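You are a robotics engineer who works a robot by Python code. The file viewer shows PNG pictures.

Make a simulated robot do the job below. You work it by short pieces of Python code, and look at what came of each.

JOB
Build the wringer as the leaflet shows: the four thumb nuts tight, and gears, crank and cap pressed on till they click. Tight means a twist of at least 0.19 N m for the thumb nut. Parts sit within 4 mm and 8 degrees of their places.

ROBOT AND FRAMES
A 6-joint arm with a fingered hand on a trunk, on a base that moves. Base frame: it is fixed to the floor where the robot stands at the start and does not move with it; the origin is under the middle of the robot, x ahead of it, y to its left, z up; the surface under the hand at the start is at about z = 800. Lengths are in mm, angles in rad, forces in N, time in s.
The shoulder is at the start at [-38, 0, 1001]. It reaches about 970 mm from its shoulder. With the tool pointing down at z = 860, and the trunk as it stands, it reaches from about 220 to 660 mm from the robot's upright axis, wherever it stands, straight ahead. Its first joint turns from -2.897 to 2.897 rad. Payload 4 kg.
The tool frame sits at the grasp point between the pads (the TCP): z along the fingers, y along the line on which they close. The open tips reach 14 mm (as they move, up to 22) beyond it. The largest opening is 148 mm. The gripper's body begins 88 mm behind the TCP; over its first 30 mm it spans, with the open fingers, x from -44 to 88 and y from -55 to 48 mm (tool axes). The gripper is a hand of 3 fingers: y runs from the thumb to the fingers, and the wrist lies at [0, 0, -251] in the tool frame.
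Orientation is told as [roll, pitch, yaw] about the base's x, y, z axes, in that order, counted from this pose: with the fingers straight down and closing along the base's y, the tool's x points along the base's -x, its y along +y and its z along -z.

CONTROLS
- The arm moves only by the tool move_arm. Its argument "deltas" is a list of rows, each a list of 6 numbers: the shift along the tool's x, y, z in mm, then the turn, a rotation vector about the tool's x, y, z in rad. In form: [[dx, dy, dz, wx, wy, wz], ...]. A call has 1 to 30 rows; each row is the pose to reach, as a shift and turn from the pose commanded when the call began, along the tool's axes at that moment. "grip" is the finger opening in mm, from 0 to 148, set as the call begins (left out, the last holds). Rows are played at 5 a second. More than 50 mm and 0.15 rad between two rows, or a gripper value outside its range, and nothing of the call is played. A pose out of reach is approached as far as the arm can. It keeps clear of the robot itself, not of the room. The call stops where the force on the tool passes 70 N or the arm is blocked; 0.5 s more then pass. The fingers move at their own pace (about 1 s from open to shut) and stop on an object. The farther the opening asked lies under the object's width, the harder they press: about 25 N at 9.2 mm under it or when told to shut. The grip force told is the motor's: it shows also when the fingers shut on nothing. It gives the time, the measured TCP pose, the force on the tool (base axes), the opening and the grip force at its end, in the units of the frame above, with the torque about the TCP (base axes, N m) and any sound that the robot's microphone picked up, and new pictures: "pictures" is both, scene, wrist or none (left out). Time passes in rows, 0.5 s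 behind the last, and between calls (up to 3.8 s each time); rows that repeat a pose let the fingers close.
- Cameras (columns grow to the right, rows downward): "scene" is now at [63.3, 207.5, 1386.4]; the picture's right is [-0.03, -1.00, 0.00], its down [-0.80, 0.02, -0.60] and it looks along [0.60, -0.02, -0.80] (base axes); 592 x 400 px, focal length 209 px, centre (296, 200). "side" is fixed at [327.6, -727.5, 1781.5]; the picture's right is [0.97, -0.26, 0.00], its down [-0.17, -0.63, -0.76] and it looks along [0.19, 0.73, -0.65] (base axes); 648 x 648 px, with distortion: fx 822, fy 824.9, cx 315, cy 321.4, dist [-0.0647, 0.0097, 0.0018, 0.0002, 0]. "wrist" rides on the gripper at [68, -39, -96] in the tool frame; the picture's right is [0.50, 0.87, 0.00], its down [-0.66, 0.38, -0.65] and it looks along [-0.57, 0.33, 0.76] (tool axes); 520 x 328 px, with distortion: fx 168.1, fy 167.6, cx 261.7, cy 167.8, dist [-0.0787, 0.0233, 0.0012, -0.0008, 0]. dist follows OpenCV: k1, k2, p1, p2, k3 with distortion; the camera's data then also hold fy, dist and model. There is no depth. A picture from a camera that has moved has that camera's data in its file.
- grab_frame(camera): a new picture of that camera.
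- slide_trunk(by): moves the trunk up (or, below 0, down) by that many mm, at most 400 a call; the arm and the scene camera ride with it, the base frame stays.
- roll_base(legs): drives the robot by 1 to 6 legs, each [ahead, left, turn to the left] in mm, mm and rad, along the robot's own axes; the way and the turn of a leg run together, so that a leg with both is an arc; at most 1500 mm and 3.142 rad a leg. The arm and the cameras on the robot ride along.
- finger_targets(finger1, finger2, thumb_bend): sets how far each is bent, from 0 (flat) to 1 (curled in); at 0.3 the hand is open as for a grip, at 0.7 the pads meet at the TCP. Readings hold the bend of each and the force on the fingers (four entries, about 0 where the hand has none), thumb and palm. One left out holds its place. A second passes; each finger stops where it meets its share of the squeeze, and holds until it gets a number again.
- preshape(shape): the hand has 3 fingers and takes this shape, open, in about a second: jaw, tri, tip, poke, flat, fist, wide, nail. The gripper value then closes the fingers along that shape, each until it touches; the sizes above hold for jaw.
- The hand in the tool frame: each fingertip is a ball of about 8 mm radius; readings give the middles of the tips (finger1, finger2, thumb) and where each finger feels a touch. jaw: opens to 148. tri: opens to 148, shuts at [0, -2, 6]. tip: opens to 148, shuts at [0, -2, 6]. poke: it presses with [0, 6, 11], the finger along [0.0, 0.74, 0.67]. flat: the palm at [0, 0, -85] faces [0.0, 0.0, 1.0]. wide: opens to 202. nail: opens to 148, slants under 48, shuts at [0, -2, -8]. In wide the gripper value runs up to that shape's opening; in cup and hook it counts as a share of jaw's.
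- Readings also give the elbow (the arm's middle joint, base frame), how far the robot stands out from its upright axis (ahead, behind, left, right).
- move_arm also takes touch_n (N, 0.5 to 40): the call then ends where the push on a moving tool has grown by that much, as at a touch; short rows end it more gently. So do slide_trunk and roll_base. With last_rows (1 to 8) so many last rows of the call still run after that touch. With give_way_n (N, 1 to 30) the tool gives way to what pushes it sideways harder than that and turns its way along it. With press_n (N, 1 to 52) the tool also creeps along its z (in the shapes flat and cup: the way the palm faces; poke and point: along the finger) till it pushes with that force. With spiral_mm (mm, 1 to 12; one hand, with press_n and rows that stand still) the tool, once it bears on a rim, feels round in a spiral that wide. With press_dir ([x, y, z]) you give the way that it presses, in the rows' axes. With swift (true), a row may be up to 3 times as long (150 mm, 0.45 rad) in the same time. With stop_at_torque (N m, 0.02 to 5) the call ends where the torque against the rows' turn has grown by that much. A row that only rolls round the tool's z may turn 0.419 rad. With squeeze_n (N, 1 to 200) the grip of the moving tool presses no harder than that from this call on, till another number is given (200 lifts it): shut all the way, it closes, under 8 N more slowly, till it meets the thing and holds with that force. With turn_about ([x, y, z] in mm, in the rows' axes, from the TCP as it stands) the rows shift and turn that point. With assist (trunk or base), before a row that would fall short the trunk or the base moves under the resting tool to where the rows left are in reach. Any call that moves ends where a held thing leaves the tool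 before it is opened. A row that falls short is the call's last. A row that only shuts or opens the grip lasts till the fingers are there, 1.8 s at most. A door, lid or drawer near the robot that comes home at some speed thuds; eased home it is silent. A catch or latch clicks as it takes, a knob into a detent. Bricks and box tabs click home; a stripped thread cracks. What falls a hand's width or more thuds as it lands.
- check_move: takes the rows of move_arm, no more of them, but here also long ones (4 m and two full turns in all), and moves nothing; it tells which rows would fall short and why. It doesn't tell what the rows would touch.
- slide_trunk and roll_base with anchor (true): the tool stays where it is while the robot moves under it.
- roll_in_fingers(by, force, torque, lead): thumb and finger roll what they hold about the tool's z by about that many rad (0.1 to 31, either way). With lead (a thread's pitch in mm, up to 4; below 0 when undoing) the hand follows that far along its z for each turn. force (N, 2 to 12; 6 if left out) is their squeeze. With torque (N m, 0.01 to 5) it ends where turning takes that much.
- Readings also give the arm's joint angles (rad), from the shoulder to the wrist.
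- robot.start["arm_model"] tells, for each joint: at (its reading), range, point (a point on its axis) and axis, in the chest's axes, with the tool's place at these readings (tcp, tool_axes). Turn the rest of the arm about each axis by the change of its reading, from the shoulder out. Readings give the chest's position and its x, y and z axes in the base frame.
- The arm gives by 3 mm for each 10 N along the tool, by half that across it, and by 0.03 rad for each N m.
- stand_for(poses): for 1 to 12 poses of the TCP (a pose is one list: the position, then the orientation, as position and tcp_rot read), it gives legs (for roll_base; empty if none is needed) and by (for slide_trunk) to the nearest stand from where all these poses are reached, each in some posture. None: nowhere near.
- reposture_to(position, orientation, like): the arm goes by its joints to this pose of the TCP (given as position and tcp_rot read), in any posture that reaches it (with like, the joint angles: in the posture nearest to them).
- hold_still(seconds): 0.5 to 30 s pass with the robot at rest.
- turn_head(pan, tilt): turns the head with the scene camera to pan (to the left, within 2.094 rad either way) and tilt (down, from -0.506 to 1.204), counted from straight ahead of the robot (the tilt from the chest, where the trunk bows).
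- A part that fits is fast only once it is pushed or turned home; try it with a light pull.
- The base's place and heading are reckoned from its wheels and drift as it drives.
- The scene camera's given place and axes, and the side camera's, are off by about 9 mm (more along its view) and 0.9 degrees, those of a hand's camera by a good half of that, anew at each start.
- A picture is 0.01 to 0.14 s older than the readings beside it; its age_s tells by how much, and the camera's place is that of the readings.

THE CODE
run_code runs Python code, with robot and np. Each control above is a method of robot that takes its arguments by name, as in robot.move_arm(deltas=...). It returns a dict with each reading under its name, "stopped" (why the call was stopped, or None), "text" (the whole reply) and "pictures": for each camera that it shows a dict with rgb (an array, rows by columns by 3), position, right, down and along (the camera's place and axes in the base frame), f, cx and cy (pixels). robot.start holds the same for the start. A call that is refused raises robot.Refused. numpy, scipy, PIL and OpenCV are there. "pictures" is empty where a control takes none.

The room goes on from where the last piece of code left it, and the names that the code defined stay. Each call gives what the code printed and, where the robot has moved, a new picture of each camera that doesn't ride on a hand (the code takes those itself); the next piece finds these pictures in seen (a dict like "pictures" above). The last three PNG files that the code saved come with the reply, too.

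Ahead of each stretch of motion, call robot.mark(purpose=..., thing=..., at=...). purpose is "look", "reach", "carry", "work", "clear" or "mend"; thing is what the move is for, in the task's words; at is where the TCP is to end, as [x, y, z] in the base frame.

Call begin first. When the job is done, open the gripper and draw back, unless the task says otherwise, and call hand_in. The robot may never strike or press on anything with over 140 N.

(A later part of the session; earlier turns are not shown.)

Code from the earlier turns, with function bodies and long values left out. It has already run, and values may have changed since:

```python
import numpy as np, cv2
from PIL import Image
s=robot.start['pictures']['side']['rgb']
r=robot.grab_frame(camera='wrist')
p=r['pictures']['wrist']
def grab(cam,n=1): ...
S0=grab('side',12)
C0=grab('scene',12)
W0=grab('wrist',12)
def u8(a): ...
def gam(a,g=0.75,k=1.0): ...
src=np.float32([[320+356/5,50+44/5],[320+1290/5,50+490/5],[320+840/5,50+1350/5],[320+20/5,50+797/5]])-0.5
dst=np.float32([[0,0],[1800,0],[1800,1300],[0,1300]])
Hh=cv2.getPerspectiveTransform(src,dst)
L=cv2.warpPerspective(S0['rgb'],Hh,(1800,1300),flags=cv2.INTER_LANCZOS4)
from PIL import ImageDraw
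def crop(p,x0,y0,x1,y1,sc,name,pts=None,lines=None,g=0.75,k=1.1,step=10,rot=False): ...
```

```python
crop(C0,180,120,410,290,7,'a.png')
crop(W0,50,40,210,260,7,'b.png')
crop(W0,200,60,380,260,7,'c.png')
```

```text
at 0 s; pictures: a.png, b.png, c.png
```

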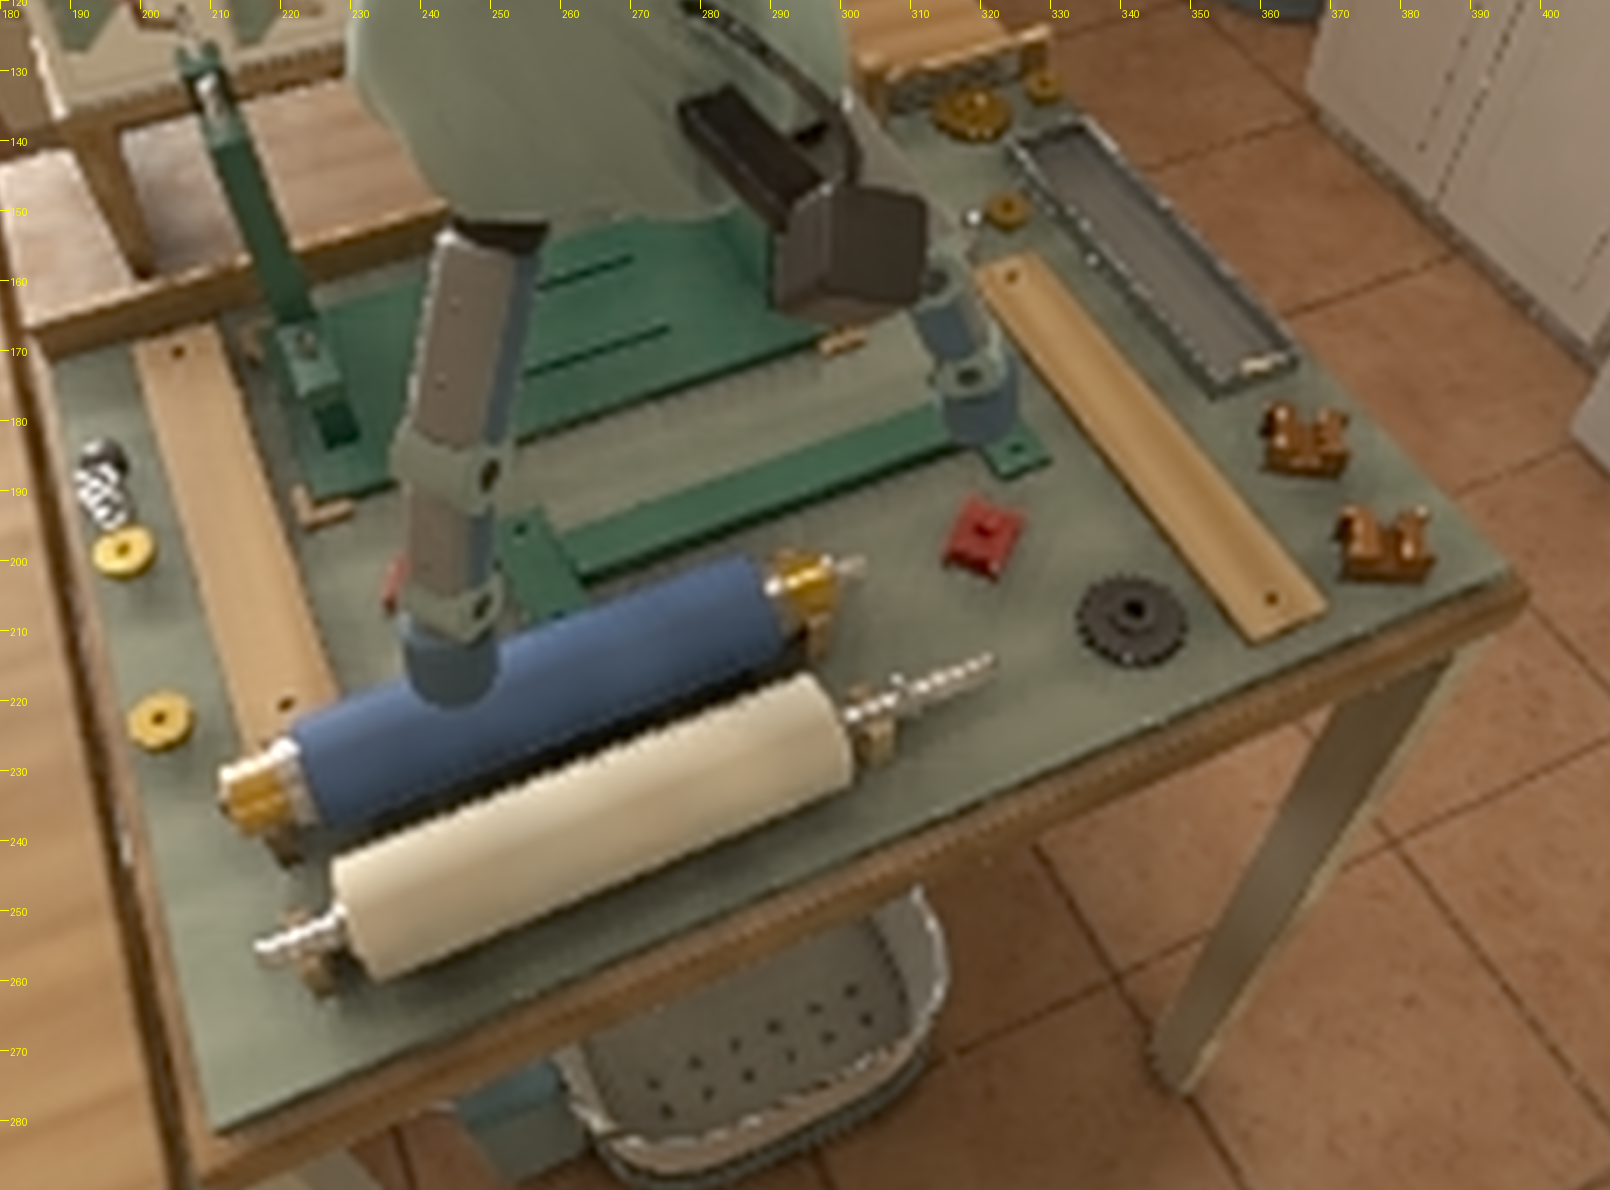

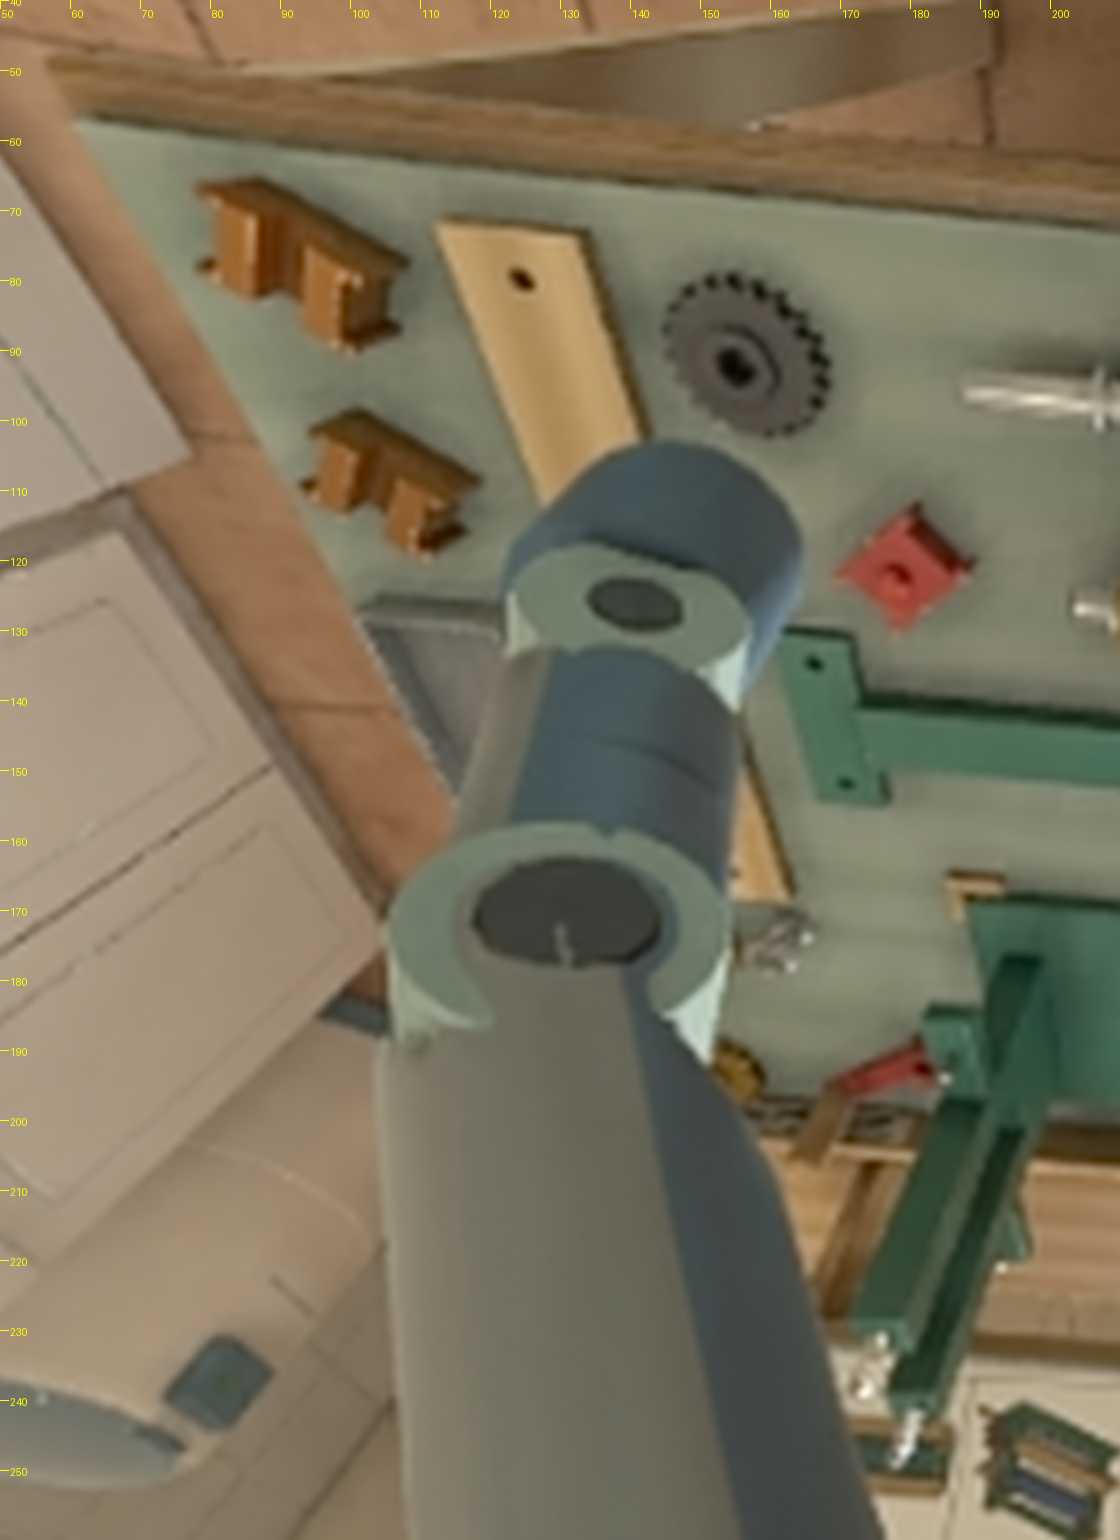

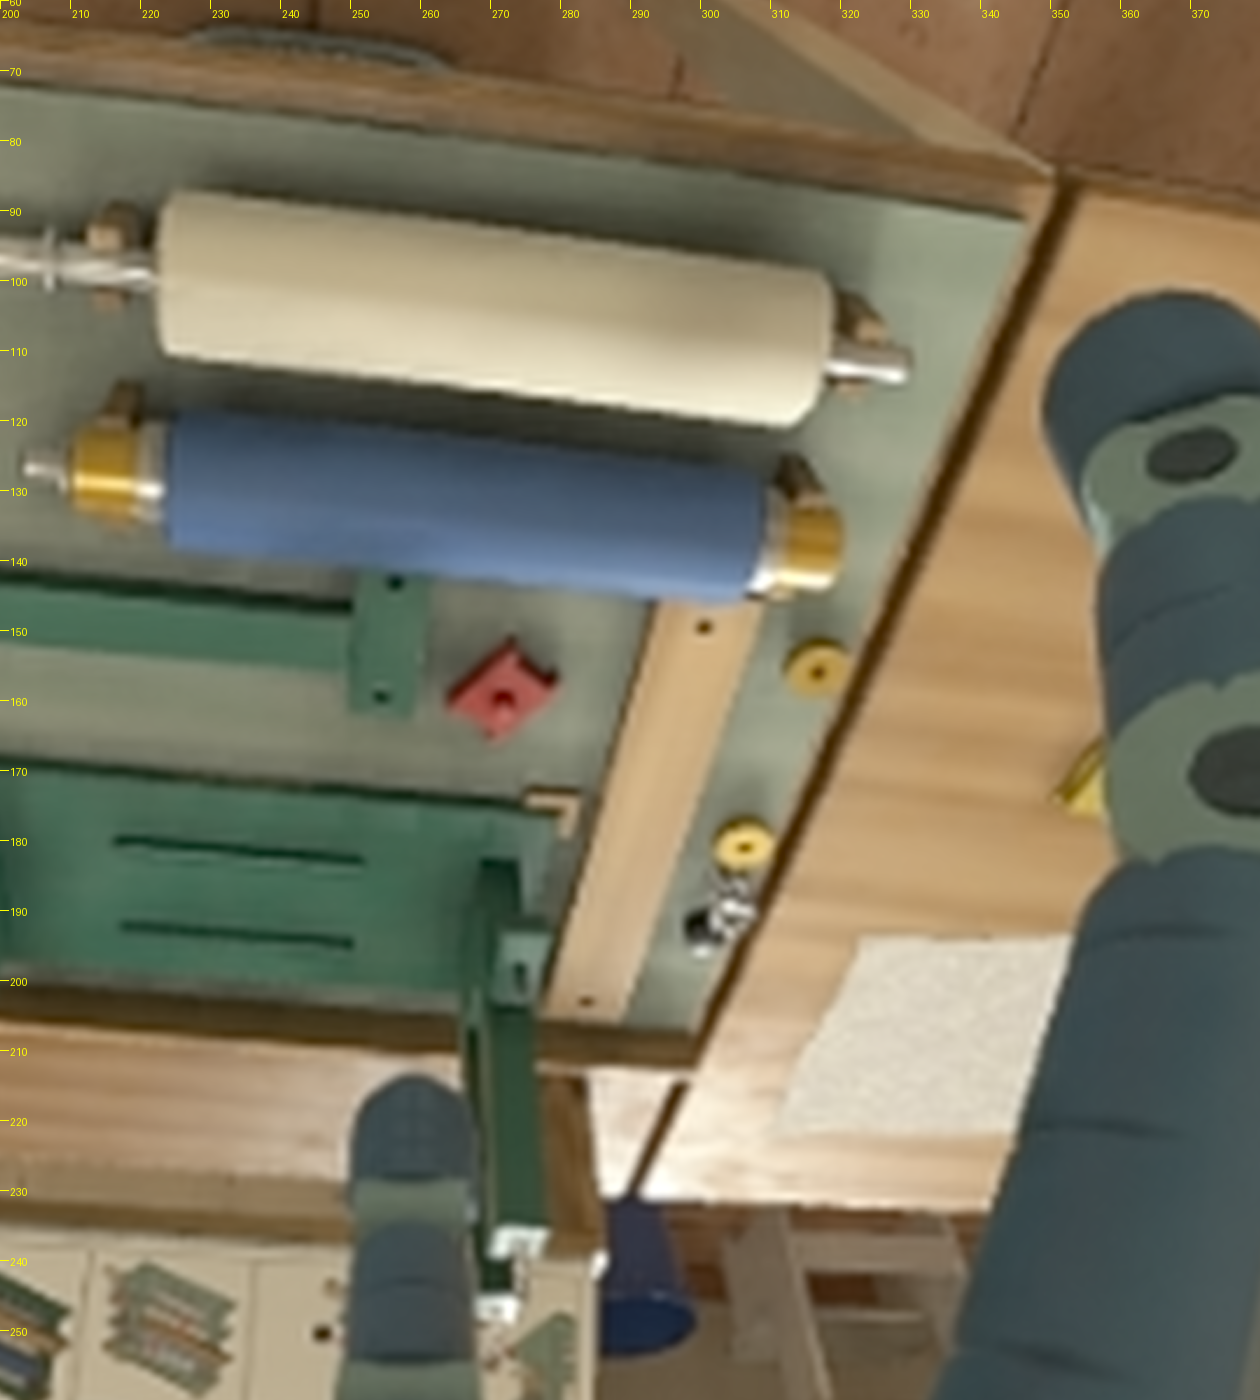

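```python
lib=r'''
import numpy as np, cv2
from scipy.spatial.transform import Rotation as Rot
from scipy.optimize import least_squares
CORR={'side':np.zeros(6),'scene':np.zeros(6),'wrist':np.zeros(6)}
def camRt(p,corr=None):
    c=CORR[p['cam']] if corr is None else corr
    R=np.array([p['right'],p['down'],p['along']],float).T
    U,_,Vt=np.linalg.svd(R); R=U@Vt
    t=np.array(p['position'],float)+R@c[:3]
    R=R@Rot.from_rotvec(c[3:]).as_matrix()
    if 'adj' in p and corr is None:
        t=t+p['adj'][:3]; R=Rot.from_rotvec(p['adj'][3:]).as_matrix()@R
    return R,t
def projRt(p,R,t,X):
    X=np.asarray(X,float); q=(X-t)@R
    x=q[...,0]/q[...,2]; y=q[...,1]/q[...,2]
    d=p.get('dist')
    if d is not None:
        k1,k2,p1,p2,k3=d; r2=x*x+y*y; f=1+k1*r2+k2*r2*r2+k3*r2**3
        x,y=x*f+2*p1*x*y+p2*(r2+2*x*x), y*f+p1*(r2+2*y*y)+2*p2*x*y
    return np.stack([p['f']*x+p['cx']-.5,p.get('fy',p['f'])*y+p['cy']-.5],-1)
def proj(p,X,corr=None):
    R,t=camRt(p,corr); return projRt(p,R,t,X)
def ray(p,uv,corr=None):
    R,t=camRt(p,corr)
    xd=(uv[0]+.5-p['cx'])/p['f']; yd=(uv[1]+.5-p['cy'])/p.get('fy',p['f']); x,y=xd,yd
    d=p.get('dist')
    if d is not None:
        k1,k2,p1,p2,k3=d
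        for _ in range(50):
            r2=x*x+y*y; f=1+k1*r2+k2*r2*r2+k3*r2**3
            x=(xd-(2*p1*x*y+p2*(r2+2*x*x)))/f; y=(yd-(p1*(r2+2*y*y)+2*p2*x*y))/f
    v=R@np.array([x,y,1.]); return t,v/np.linalg.norm(v)
def onz(p,uv,z):
    t,v=ray(p,uv); return t+v*(z-t[2])/v[2]
def onplane(p,uv,P,n):
    t,v=ray(p,uv); return t+v*((np.asarray(P)-t)@n)/(v@n)
def tri(obs):
    A=np.zeros((3,3)); b=np.zeros(3)
    for p,uv in obs:
        t,v=ray(p,uv); M=np.eye(3)-np.outer(v,v); A+=M; b+=M@t
    X=np.linalg.solve(A,b)
    r=least_squares(lambda X:np.concatenate([proj(p,X)-uv for p,uv in obs]),X)
    return r.x,r.fun
def blob(p,uv,r=3.0,dark=True):
    g=p['rgb'].astype(np.float32).mean(2); uv=np.array(uv,float)
    for _ in range(4):
        k=np.linspace(-r,r,25); X,Y=np.meshgrid(k,k); m=X**2+Y**2<=r*r
        v=cv2.remap(g,(X+uv[0]).astype(np.float32),(Y+uv[1]).astype(np.float32),cv2.INTER_CUBIC)
        if not dark: v=-v
        ring=m&(X**2+Y**2>(0.8*r)**2); bg=np.median(v[ring]); lo=v[m].min()
        w=np.clip((lo+0.7*(bg-lo))-v,0,None)*m
        if w.sum()<=0: break
        uv=uv+np.array([(w*X).sum(),(w*Y).sum()])/w.sum()
    return uv
'''
open('lib.py','w').write(lib); exec(lib)
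S0['cam']='side';C0['cam']='scene';W0['cam']='wrist'
_g=grab
def grab(cam,n=4):
    p=_g(cam,n); p['cam']=cam; return p
OBS=[]
def add(p,d,refine=None):
    for k,uv in d.items():
        u=np.array(uv,float)
        if refine and not k.startswith('_'): u=blob(p,uv,refine)
        OBS.append((p,k,u))
        if np.abs(u-uv).max()>0.6: print('moved',k,uv,u)
add(S0,dict(BLf=(260.2,347.7),BLn=(232.8,361.3),BRf=(350.2,431.2),BRn=(321.4,448.4),bRf=(403,438),bRn=(273.4,518.6),bLn=(196.7,321.5),n1=(188.2,302.5),n2=(235.2,281.7),n3=(437.8,431),n4=(518.8,433.8),_gB=(259,480.8),_gG=(494.2,413.8),_matNL=(96.3,343.7)),3.5)
add(C0,dict(BLf=(254.4,195.4),BRn=(325.3,185.1),bRf=(324.4,159.4),bRn=(361.6,205.4),bLn=(220.9,220.7),bLf=(205.4,170.3),n1=(202.7,222.6),n2=(197.4,198.6),n3=(324,149.7),_gB=(342,206.9),_matNL=(210.6,281.7)),2.2)
add(W0,dict(bRn=(124.4,79.9),_gB=(155,92.6),BRn=(166.3,134.6),BRf=(170.9,151.9),BLn=(256.4,143.1),BLf=(254.4,159.4),bLn=(300.6,149.6),bLf=(283.7,203),n1=(316.9,156),n2=(306.3,181),_matNL=(346.6,91.1)),2.2)
PRI={'side':np.array([6,6,10,.011,.011,.011]),'scene':np.array([6,6,10,.011,.011,.011]),'wrist':np.array([3,3,5,.006,.006,.006])}
LM={}
def BA(verbose=True,extra=None):
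    from collections import Counter
    cnt=Counter(k for _,k,_ in OBS); names=[k for k in cnt if cnt[k]>=2]
    X0=[tri([(p,u) for p,kk,u in OBS if kk==k])[0] for k in names]
    cams=['side','scene','wrist']
    ob=[(p,names.index(k),u) for p,k,u in OBS if k in names]
    def f(x):
        c={n:x[6*i:6*i+6]*PRI[n] for i,n in enumerate(cams)}; X=x[18:].reshape(-1,3)
        r=[x[:18]]; cache={}
        for p,i,u in ob:
            if id(p) not in cache: cache[id(p)]=camRt(p,c[p['cam']])
            r.append((projRt(p,*cache[id(p)],X[i])-u)/0.3)
        if extra: r.append(extra(dict(zip(names,X)),c))
        return np.concatenate(r)
    r=least_squares(f,np.concatenate([np.concatenate([CORR[n]/PRI[n] for n in cams]),np.ravel(X0)]),loss='soft_l1',f_scale=2)
    for i,n in enumerate(cams): CORR[n]=r.x[6*i:6*i+6]*PRI[n]
    for k,X in zip(names,r.x[18:].reshape(-1,3)): LM[k]=X
    if verbose:
        for n in cams: print(n,CORR[n].round(4))
        for k in names: print(k,LM[k].round(1),[ (proj(p,LM[k])-u).round(1).tolist() for p,kk,u in OBS if kk==k])
np.set_printoptions(suppress=True,linewidth=200)
def ex(X,c):
    return np.array([(X['BLf'][2]-X['BRn'][2]),(X['BLn'][2]-X['BRf'][2]),(X['BLn'][2]-X['BLf'][2]),X['bRf'][2]-X['bRn'][2],X['bRf'][2]-X['bLn'][2],X['bLf'][2]-X['bLn'][2],X['n1'][2]-X['n2'][2],X['n1'][2]-X['n3'][2]])/0.5
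BA(extra=ex)
```

```text
moved BRn (325.3, 185.1) [325.15303476 184.01839839]
moved n3 (324, 149.7) [323.30336586 152.10721885]
side [ 2.2    -9.0442  0.6954  0.0112 -0.0017 -0.0074]
scene [-6.4699  3.6635 -4.4119  0.012  -0.0004  0.0033]
wrist [-2.3477 -1.706   0.1582  0.0046 -0.0039  0.0015]
BLf [513.7 343.1 820.8] [[0.1, -0.1], [0.1, 0.1], [0.0, -0.1]]
BLn [460.6 320.2 820.7] [[-0.0, -0.2], [-0.2, -0.1]]
BRf [611.4 115.1 820.8] [[0.0, 0.0], [0.1, -0.1]]
BRn [558.4  92.2 820.8] [[0.0, -0.0], [-0.1, 0.1], [-0.1, -0.0]]
bRf [687.   79.8 822.1] [[0.0, 0.0], [-0.1, 0.2]]
bRn [458.  -18.4 822. ] [[0.0, -0.1], [0.1, 0.1], [-0.0, 0.0]]
bLn [415.1 440.1 822.1] [[0.0, -0.1], [0.1, 0.0], [0.0, -0.0]]
n1 [407.5 494.3 825.5] [[0.1, 0.0], [0.0, 0.0], [0.1, -0.0]]
n2 [504.1 534.9 825.7] [[0.1, 0.1], [-0.1, 0.1], [0.1, -0.0]]
n3 [743.8  77.7 825.3] [[-0.1, 0.1], [0.0, -2.3]]
_gB [451.3  49.6 826.5] [[0.0, -0.0], [-0.0, 0.1], [-0.0, -0.0]]
_matNL [231.7 437.6 809.9] [[-0.3, 0.2], [-0.1, -0.2], [-0.1, 0.2]]
bLf [643.7 540.6 822.1] [[0.1, 0.0], [0.1, 0.1]]
at 0 s; pictures: none, as the robot has not moved
```

```python
OBS=[o for o in OBS if not (o[0] is C0 and o[1]=='n3')]
add(C0,dict(n3=(324,149.6)))
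BA(False,extra=ex)
def a_(x,y): return np.array([230+x/6,190+y/6])
# frame: params x,y,th, z0(base top), L/2,W/2, post v centre, post u centre, post half u, half v, ztop, zslot, stud top
FP=[ # (function of params, pixel)
 ('b',-1,1,a_(177,712)),('b',-1,-1,a_(795,1247)),('b',1,-1,a_(1157,1047)),
 ('t',-1,1,(-1,1),a_(261,184)),('t',-1,1,(-1,-1),a_(299,209)),('t',-1,1,(1,-1),a_(357,186)),
 ('t',1,1,(-1,1),a_(419,121)),('t',1,1,(-1,-1),a_(457,146)),('t',1,1,(1,-1),a_(512,122)),
 ('t',-1,-1,(-1,1),a_(824,612)),('t',-1,-1,(-1,-1),a_(872,646)),('t',-1,-1,(1,-1),a_(933,615)),
 ('t',1,-1,(-1,1),a_(987,526)),('t',1,-1,(-1,-1),a_(1035,559)),('t',1,-1,(1,-1),a_(1094,530)),
 ('f',-1,1,(-1,1),a_(278,692)),('f',-1,1,(-1,-1),a_(314,718)),('f',1,1,(1,-1),a_(513,625)),
 ('f',-1,-1,(-1,1),a_(798,1137)),('f',-1,-1,(-1,-1),a_(840,1169)),('f',1,-1,(1,-1),a_(1046,1050)),
 ('s',1,-1,(-1,-1),a_(1002,932)),('s',1,-1,(-1,1),a_(961,903)),('s',1,1,(-1,-1),a_(455,500)),('s',-1,1,(1,-1),a_(364,548)),
 ('k',-1,1,a_(303,122)),('k',1,1,a_(468,49)),('k',-1,-1,a_(880,537)),('k',1,-1,a_(1051,458))]
def fpt(x,e):
    cx,cy,th,hl,hw,pv,pu,hu,hv,zt,zs,zk=x; z0=820.
    if e[0]=='b': q=[e[1]*hw,e[2]*hl,z0]
    elif e[0]=='k': q=[e[1]*pu,e[2]*pv,zk]
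    else: q=[e[1]*pu+e[3][0]*hu,e[2]*pv+e[3][1]*hv,{'t':zt,'f':z0,'s':zs}[e[0]]]
    return Rot.from_euler('z',th).apply(q)+[cx,cy,0]
r=least_squares(lambda x:np.concatenate([proj(S0,fpt(x,e))-e[-1] for e in FP]),[620,330,.4,150,65,125,29,10,10,990,870,1010])
print(r.x.round(3),np.abs(r.fun).max(),r.fun.std())
FX=r.x
O=np.array([FX[0],FX[1],0]); TH=FX[2]
def T2B(q): return Rot.from_euler('z',TH).apply(q)+O
def B2T(X): return Rot.from_euler('z',-TH).apply(np.asarray(X)-O)
for k in LM: print(k,B2T(LM[k]).round(1))
def ortho(p,z,u0,u1,v0,v1,sc,name,step=20,g=0.75,k=1.1,pts=None,lines=None):
    # image: right = -v, up = +u
    Wd=int((v1-v0)*sc); Hd=int((u1-u0)*sc)
    V,U=np.meshgrid(v1-np.arange(Wd)/sc,u1-np.arange(Hd)/sc)
    X=T2B(np.stack([U,V,np.full_like(U,z)],-1).reshape(-1,3))
    uv=proj(p,X).reshape(Hd,Wd,2).astype(np.float32)
    out=cv2.remap(p['rgb'].astype(np.float32),uv[...,0],uv[...,1],cv2.INTER_LANCZOS4)
    im=Image.fromarray(u8(gam(out,g,k))); d=ImageDraw.Draw(im)
    for v in range(int(np.ceil(v0/step)*step),int(v1)+1,step):
        x=(v1-v)*sc; d.line([(x,0),(x,8)],fill=(255,255,0)); d.text((x+2,8),str(v),fill=(255,255,0))
    for u in range(int(np.ceil(u0/step)*step),int(u1)+1,step):
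        y=(u1-u)*sc; d.line([(0,y),(8,y)],fill=(255,255,0)); d.text((10,y-4),str(u),fill=(255,255,0))
    if pts is not None:
        for q in pts:
            X_,Y_=(v1-q[1])*sc,(u1-q[0])*sc
            d.line([(X_-5,Y_),(X_+5,Y_)],fill=(255,0,255)); d.line([(X_,Y_-5),(X_,Y_+5)],fill=(255,0,255))
    if lines is not None:
        for l in lines: d.line([((v1-q[1])*sc,(u1-q[0])*sc) for q in l],fill=(0,255,255))
    if name: im.save(name)
    return im
ortho(S0,820,-400,150,-440,280,2.2,'a.png')
crop(S0,230,190,440,410,6,'b.png',pts=[proj(S0,fpt(FX,e)) for e in FP])
crop(C0,180,110,310,220,10,'c.png',pts=[proj(C0,fpt(FX,e)) for e in FP])
```

```text
[ 654.279  344.919    0.405  148.853   67.804  124.677   28.542   10.557    8.746 1007.299  877.837 1030.557] 1.382871920954301 0.41627153949062223
BLf [-130.6   54.4  820.5]
BLn [-188.4   54.4  820.4]
BRf [-130.7 -193.7  820.5]
BRn [-188.4 -193.8  820.4]
bRf [ -75.2 -255.9  821.7]
bRn [-324.2 -255.9  821.6]
bLn [-182.9  182.5  821.8]
n1 [-169.2  234.5  826.6]
n2 [-64.6 233.8 826.6]
n3 [ -25.  -281.4  826.5]
_gB [-303.6 -190.7  826.2]
_matNL [-352.7  252.   810.6]
bLf [ 66.6 184.6 821.8]
at 0 s; pictures: a.png, b.png, c.png
```

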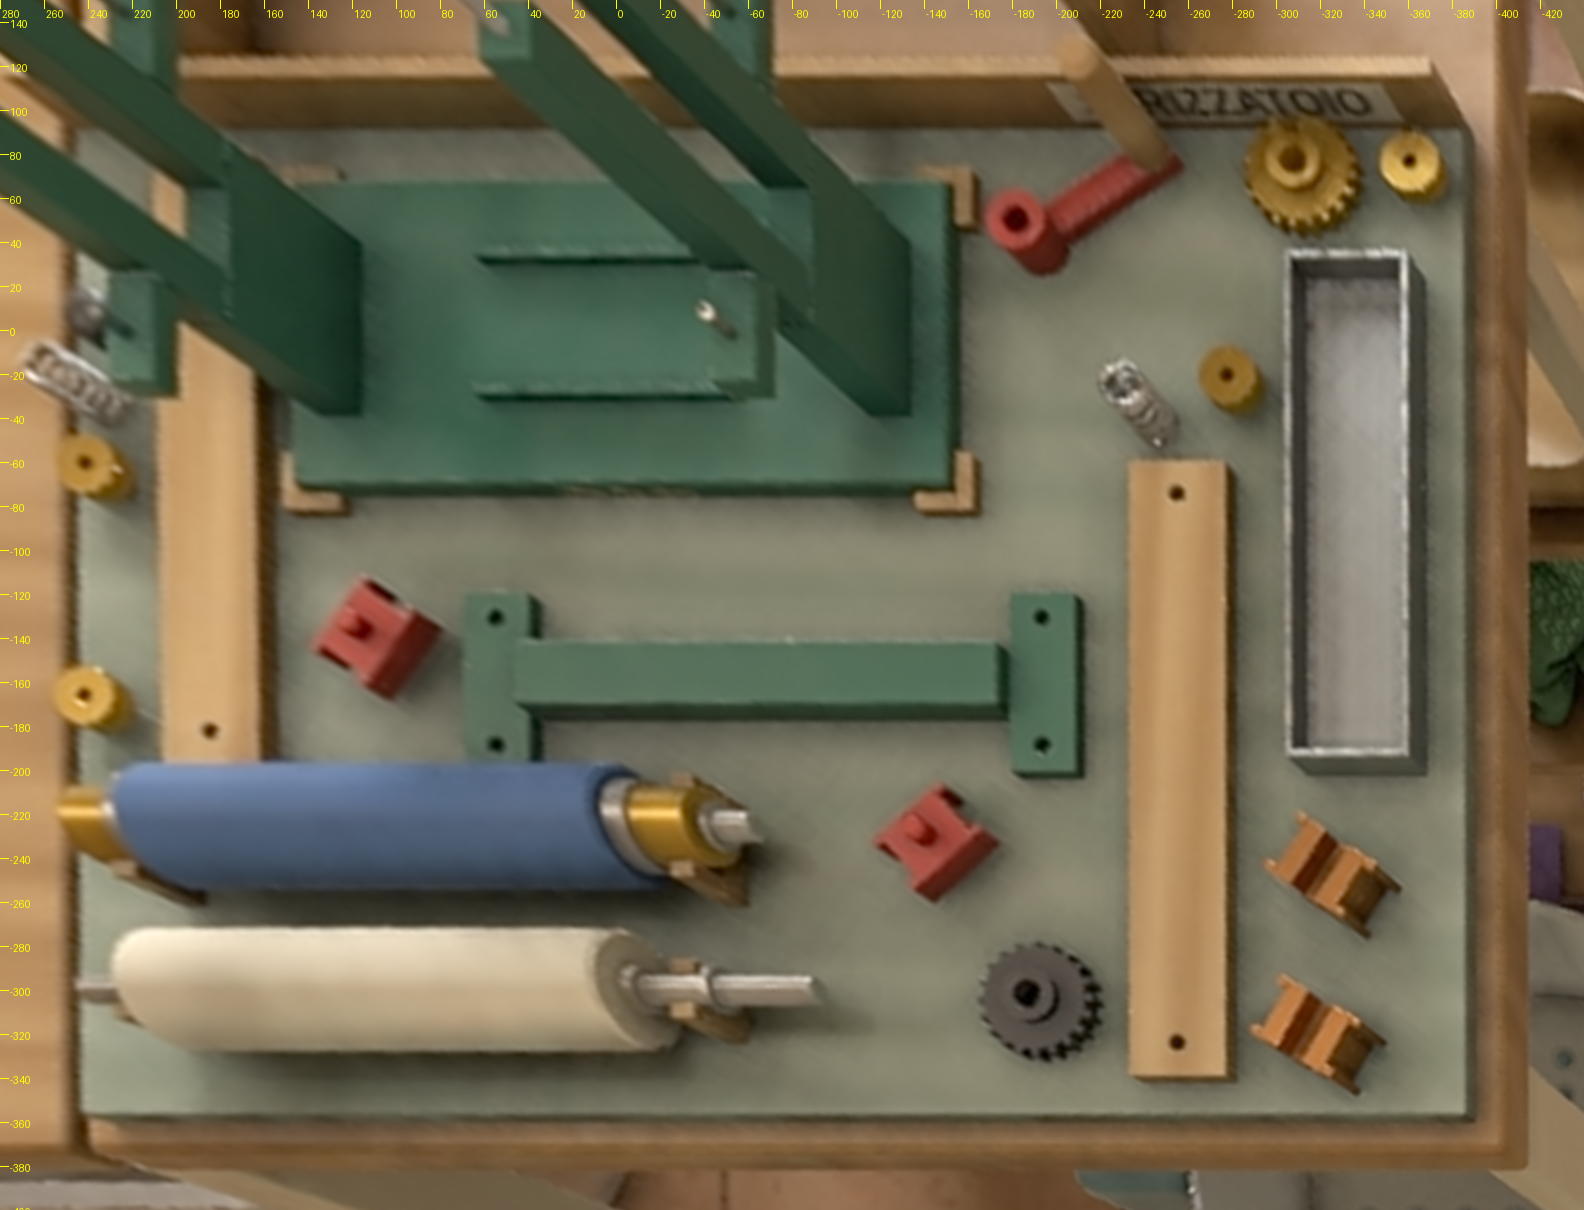

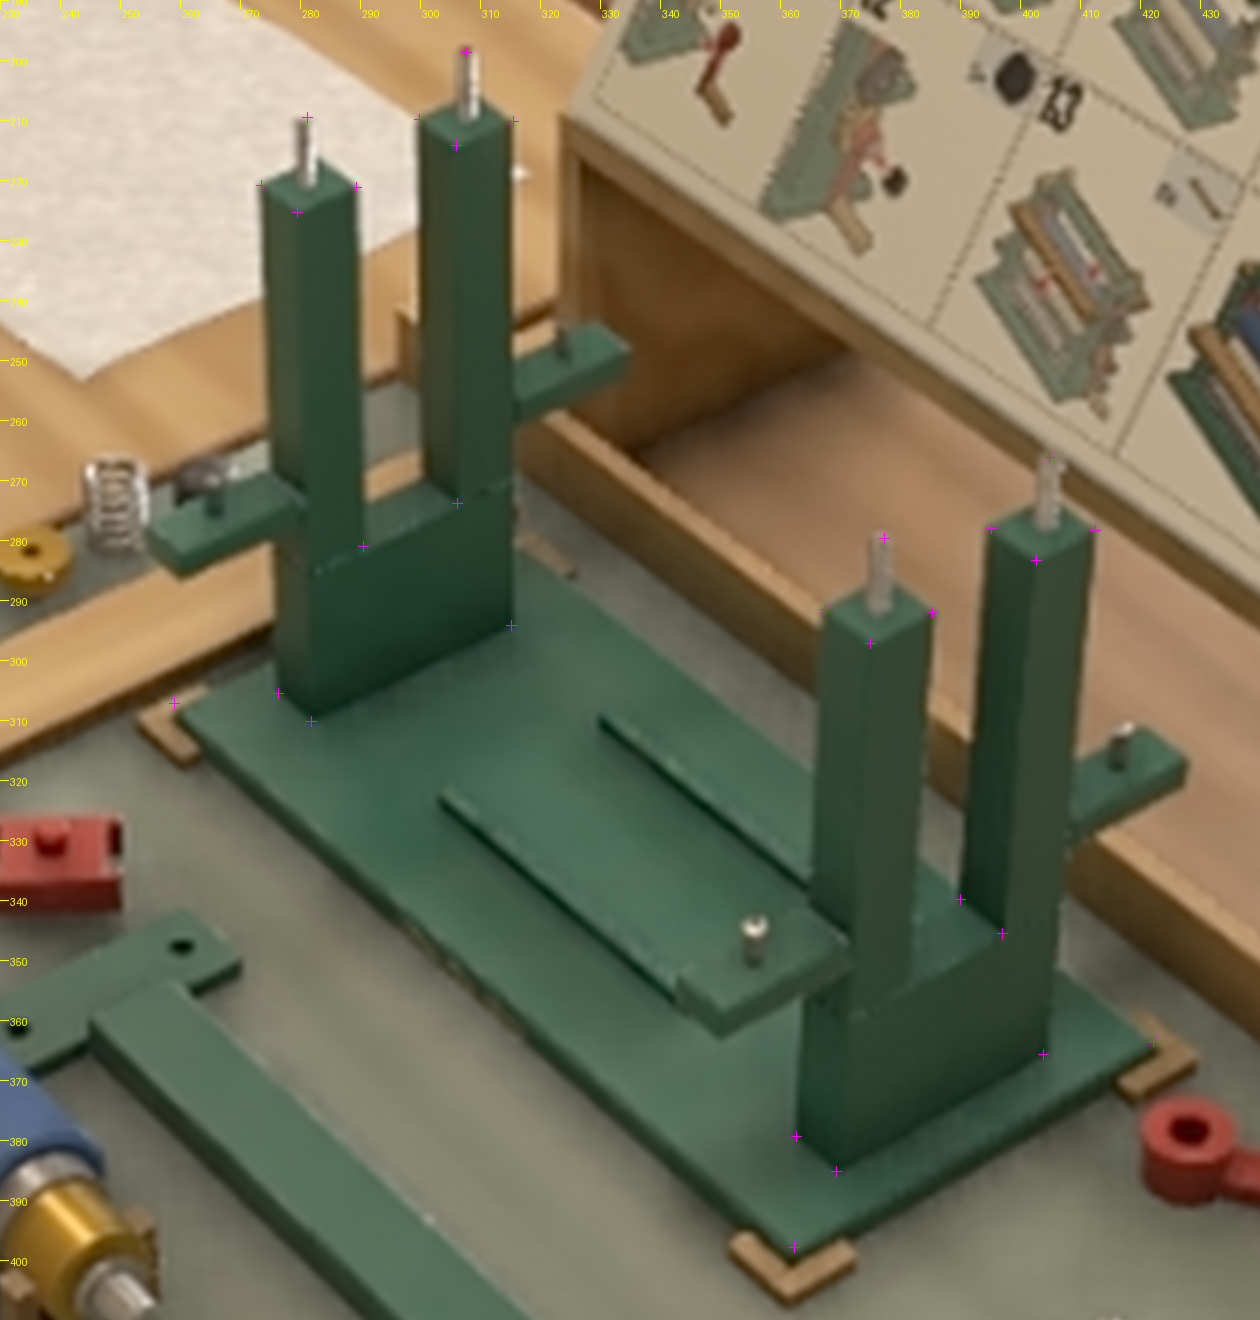

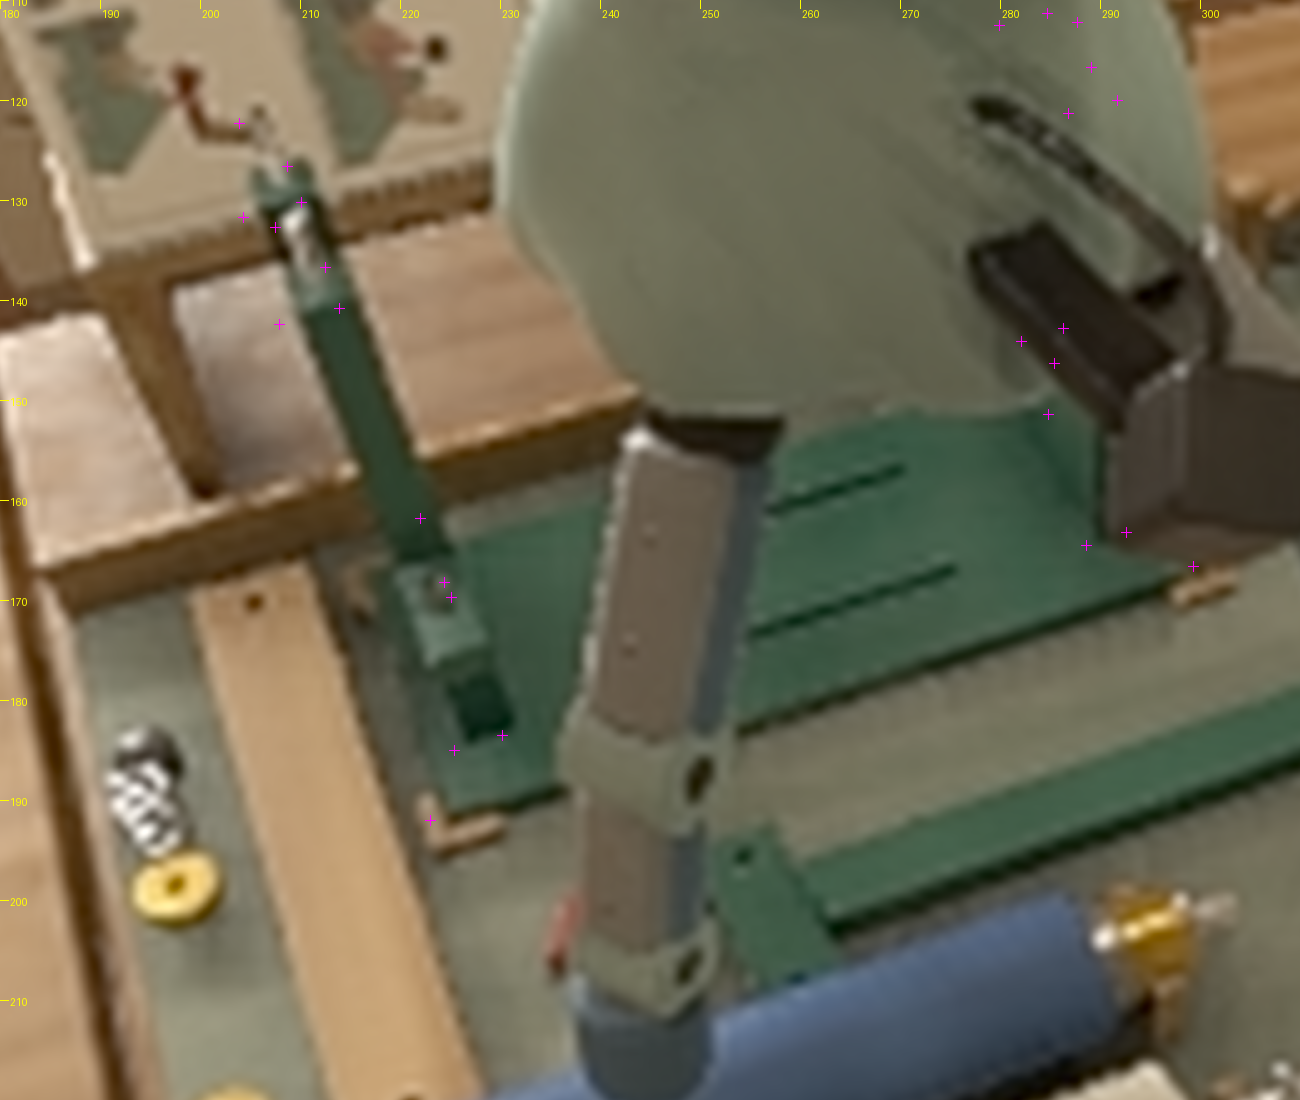

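```python
print('robot in table',B2T([2.2,-.3,0]))
ortho(C0,0,-1100,300,-800,700,0.9,'a.png',step=100)
ortho(S0,0,-1100,300,-800,700,0.9,'b.png',step=100)
R0=np.diag([-1.,1,-1])
def rpy2R(r): return Rot.from_euler('xyz',r).as_matrix()@R0
def R2rpy(R): return Rot.from_matrix(R@R0.T).as_euler('xyz')
def P(u,v,z,yaw=0): return list(T2B([u,v,z]))+[0,0,TH+yaw]
sets={'all':[P(-85,-337,825,1.57),P(0,0,835,1.57),P(-325,-325,830),P(0,125,1060),P(0,-125,1060),P(-310,100,840),P(70,-365,820),P(-5,235,820),P(-170,235,820),P(65,0,920)],
'core':[P(-85,-337,825,1.57),P(0,0,835,1.57),P(-325,-325,830),P(0,125,1060),P(0,-125,1060),P(-310,100,840),P(-170,235,820)]}
for k,s in sets.items():
    r=robot.stand_for(poses=s); print(k,r)
crop(C0,250,230,592,400,4,'c.png',step=20)
```

```text
robot in table [-735.3325224   -60.57457216    0.        ]
all {'stopped': None, 'text': 'legs: None\nby: None', 'legs': None, 'by': None, 'pictures': {}}
core {'stopped': None, 'text': 'legs: [[150.0, 75.0, 0.0]]\nby: 100.0', 'legs': [[150.0, 75.0, 0.0]], 'by': 100.0, 'pictures': {}}
at 0 s; pictures: scene, side, a.png, b.png, c.png
```

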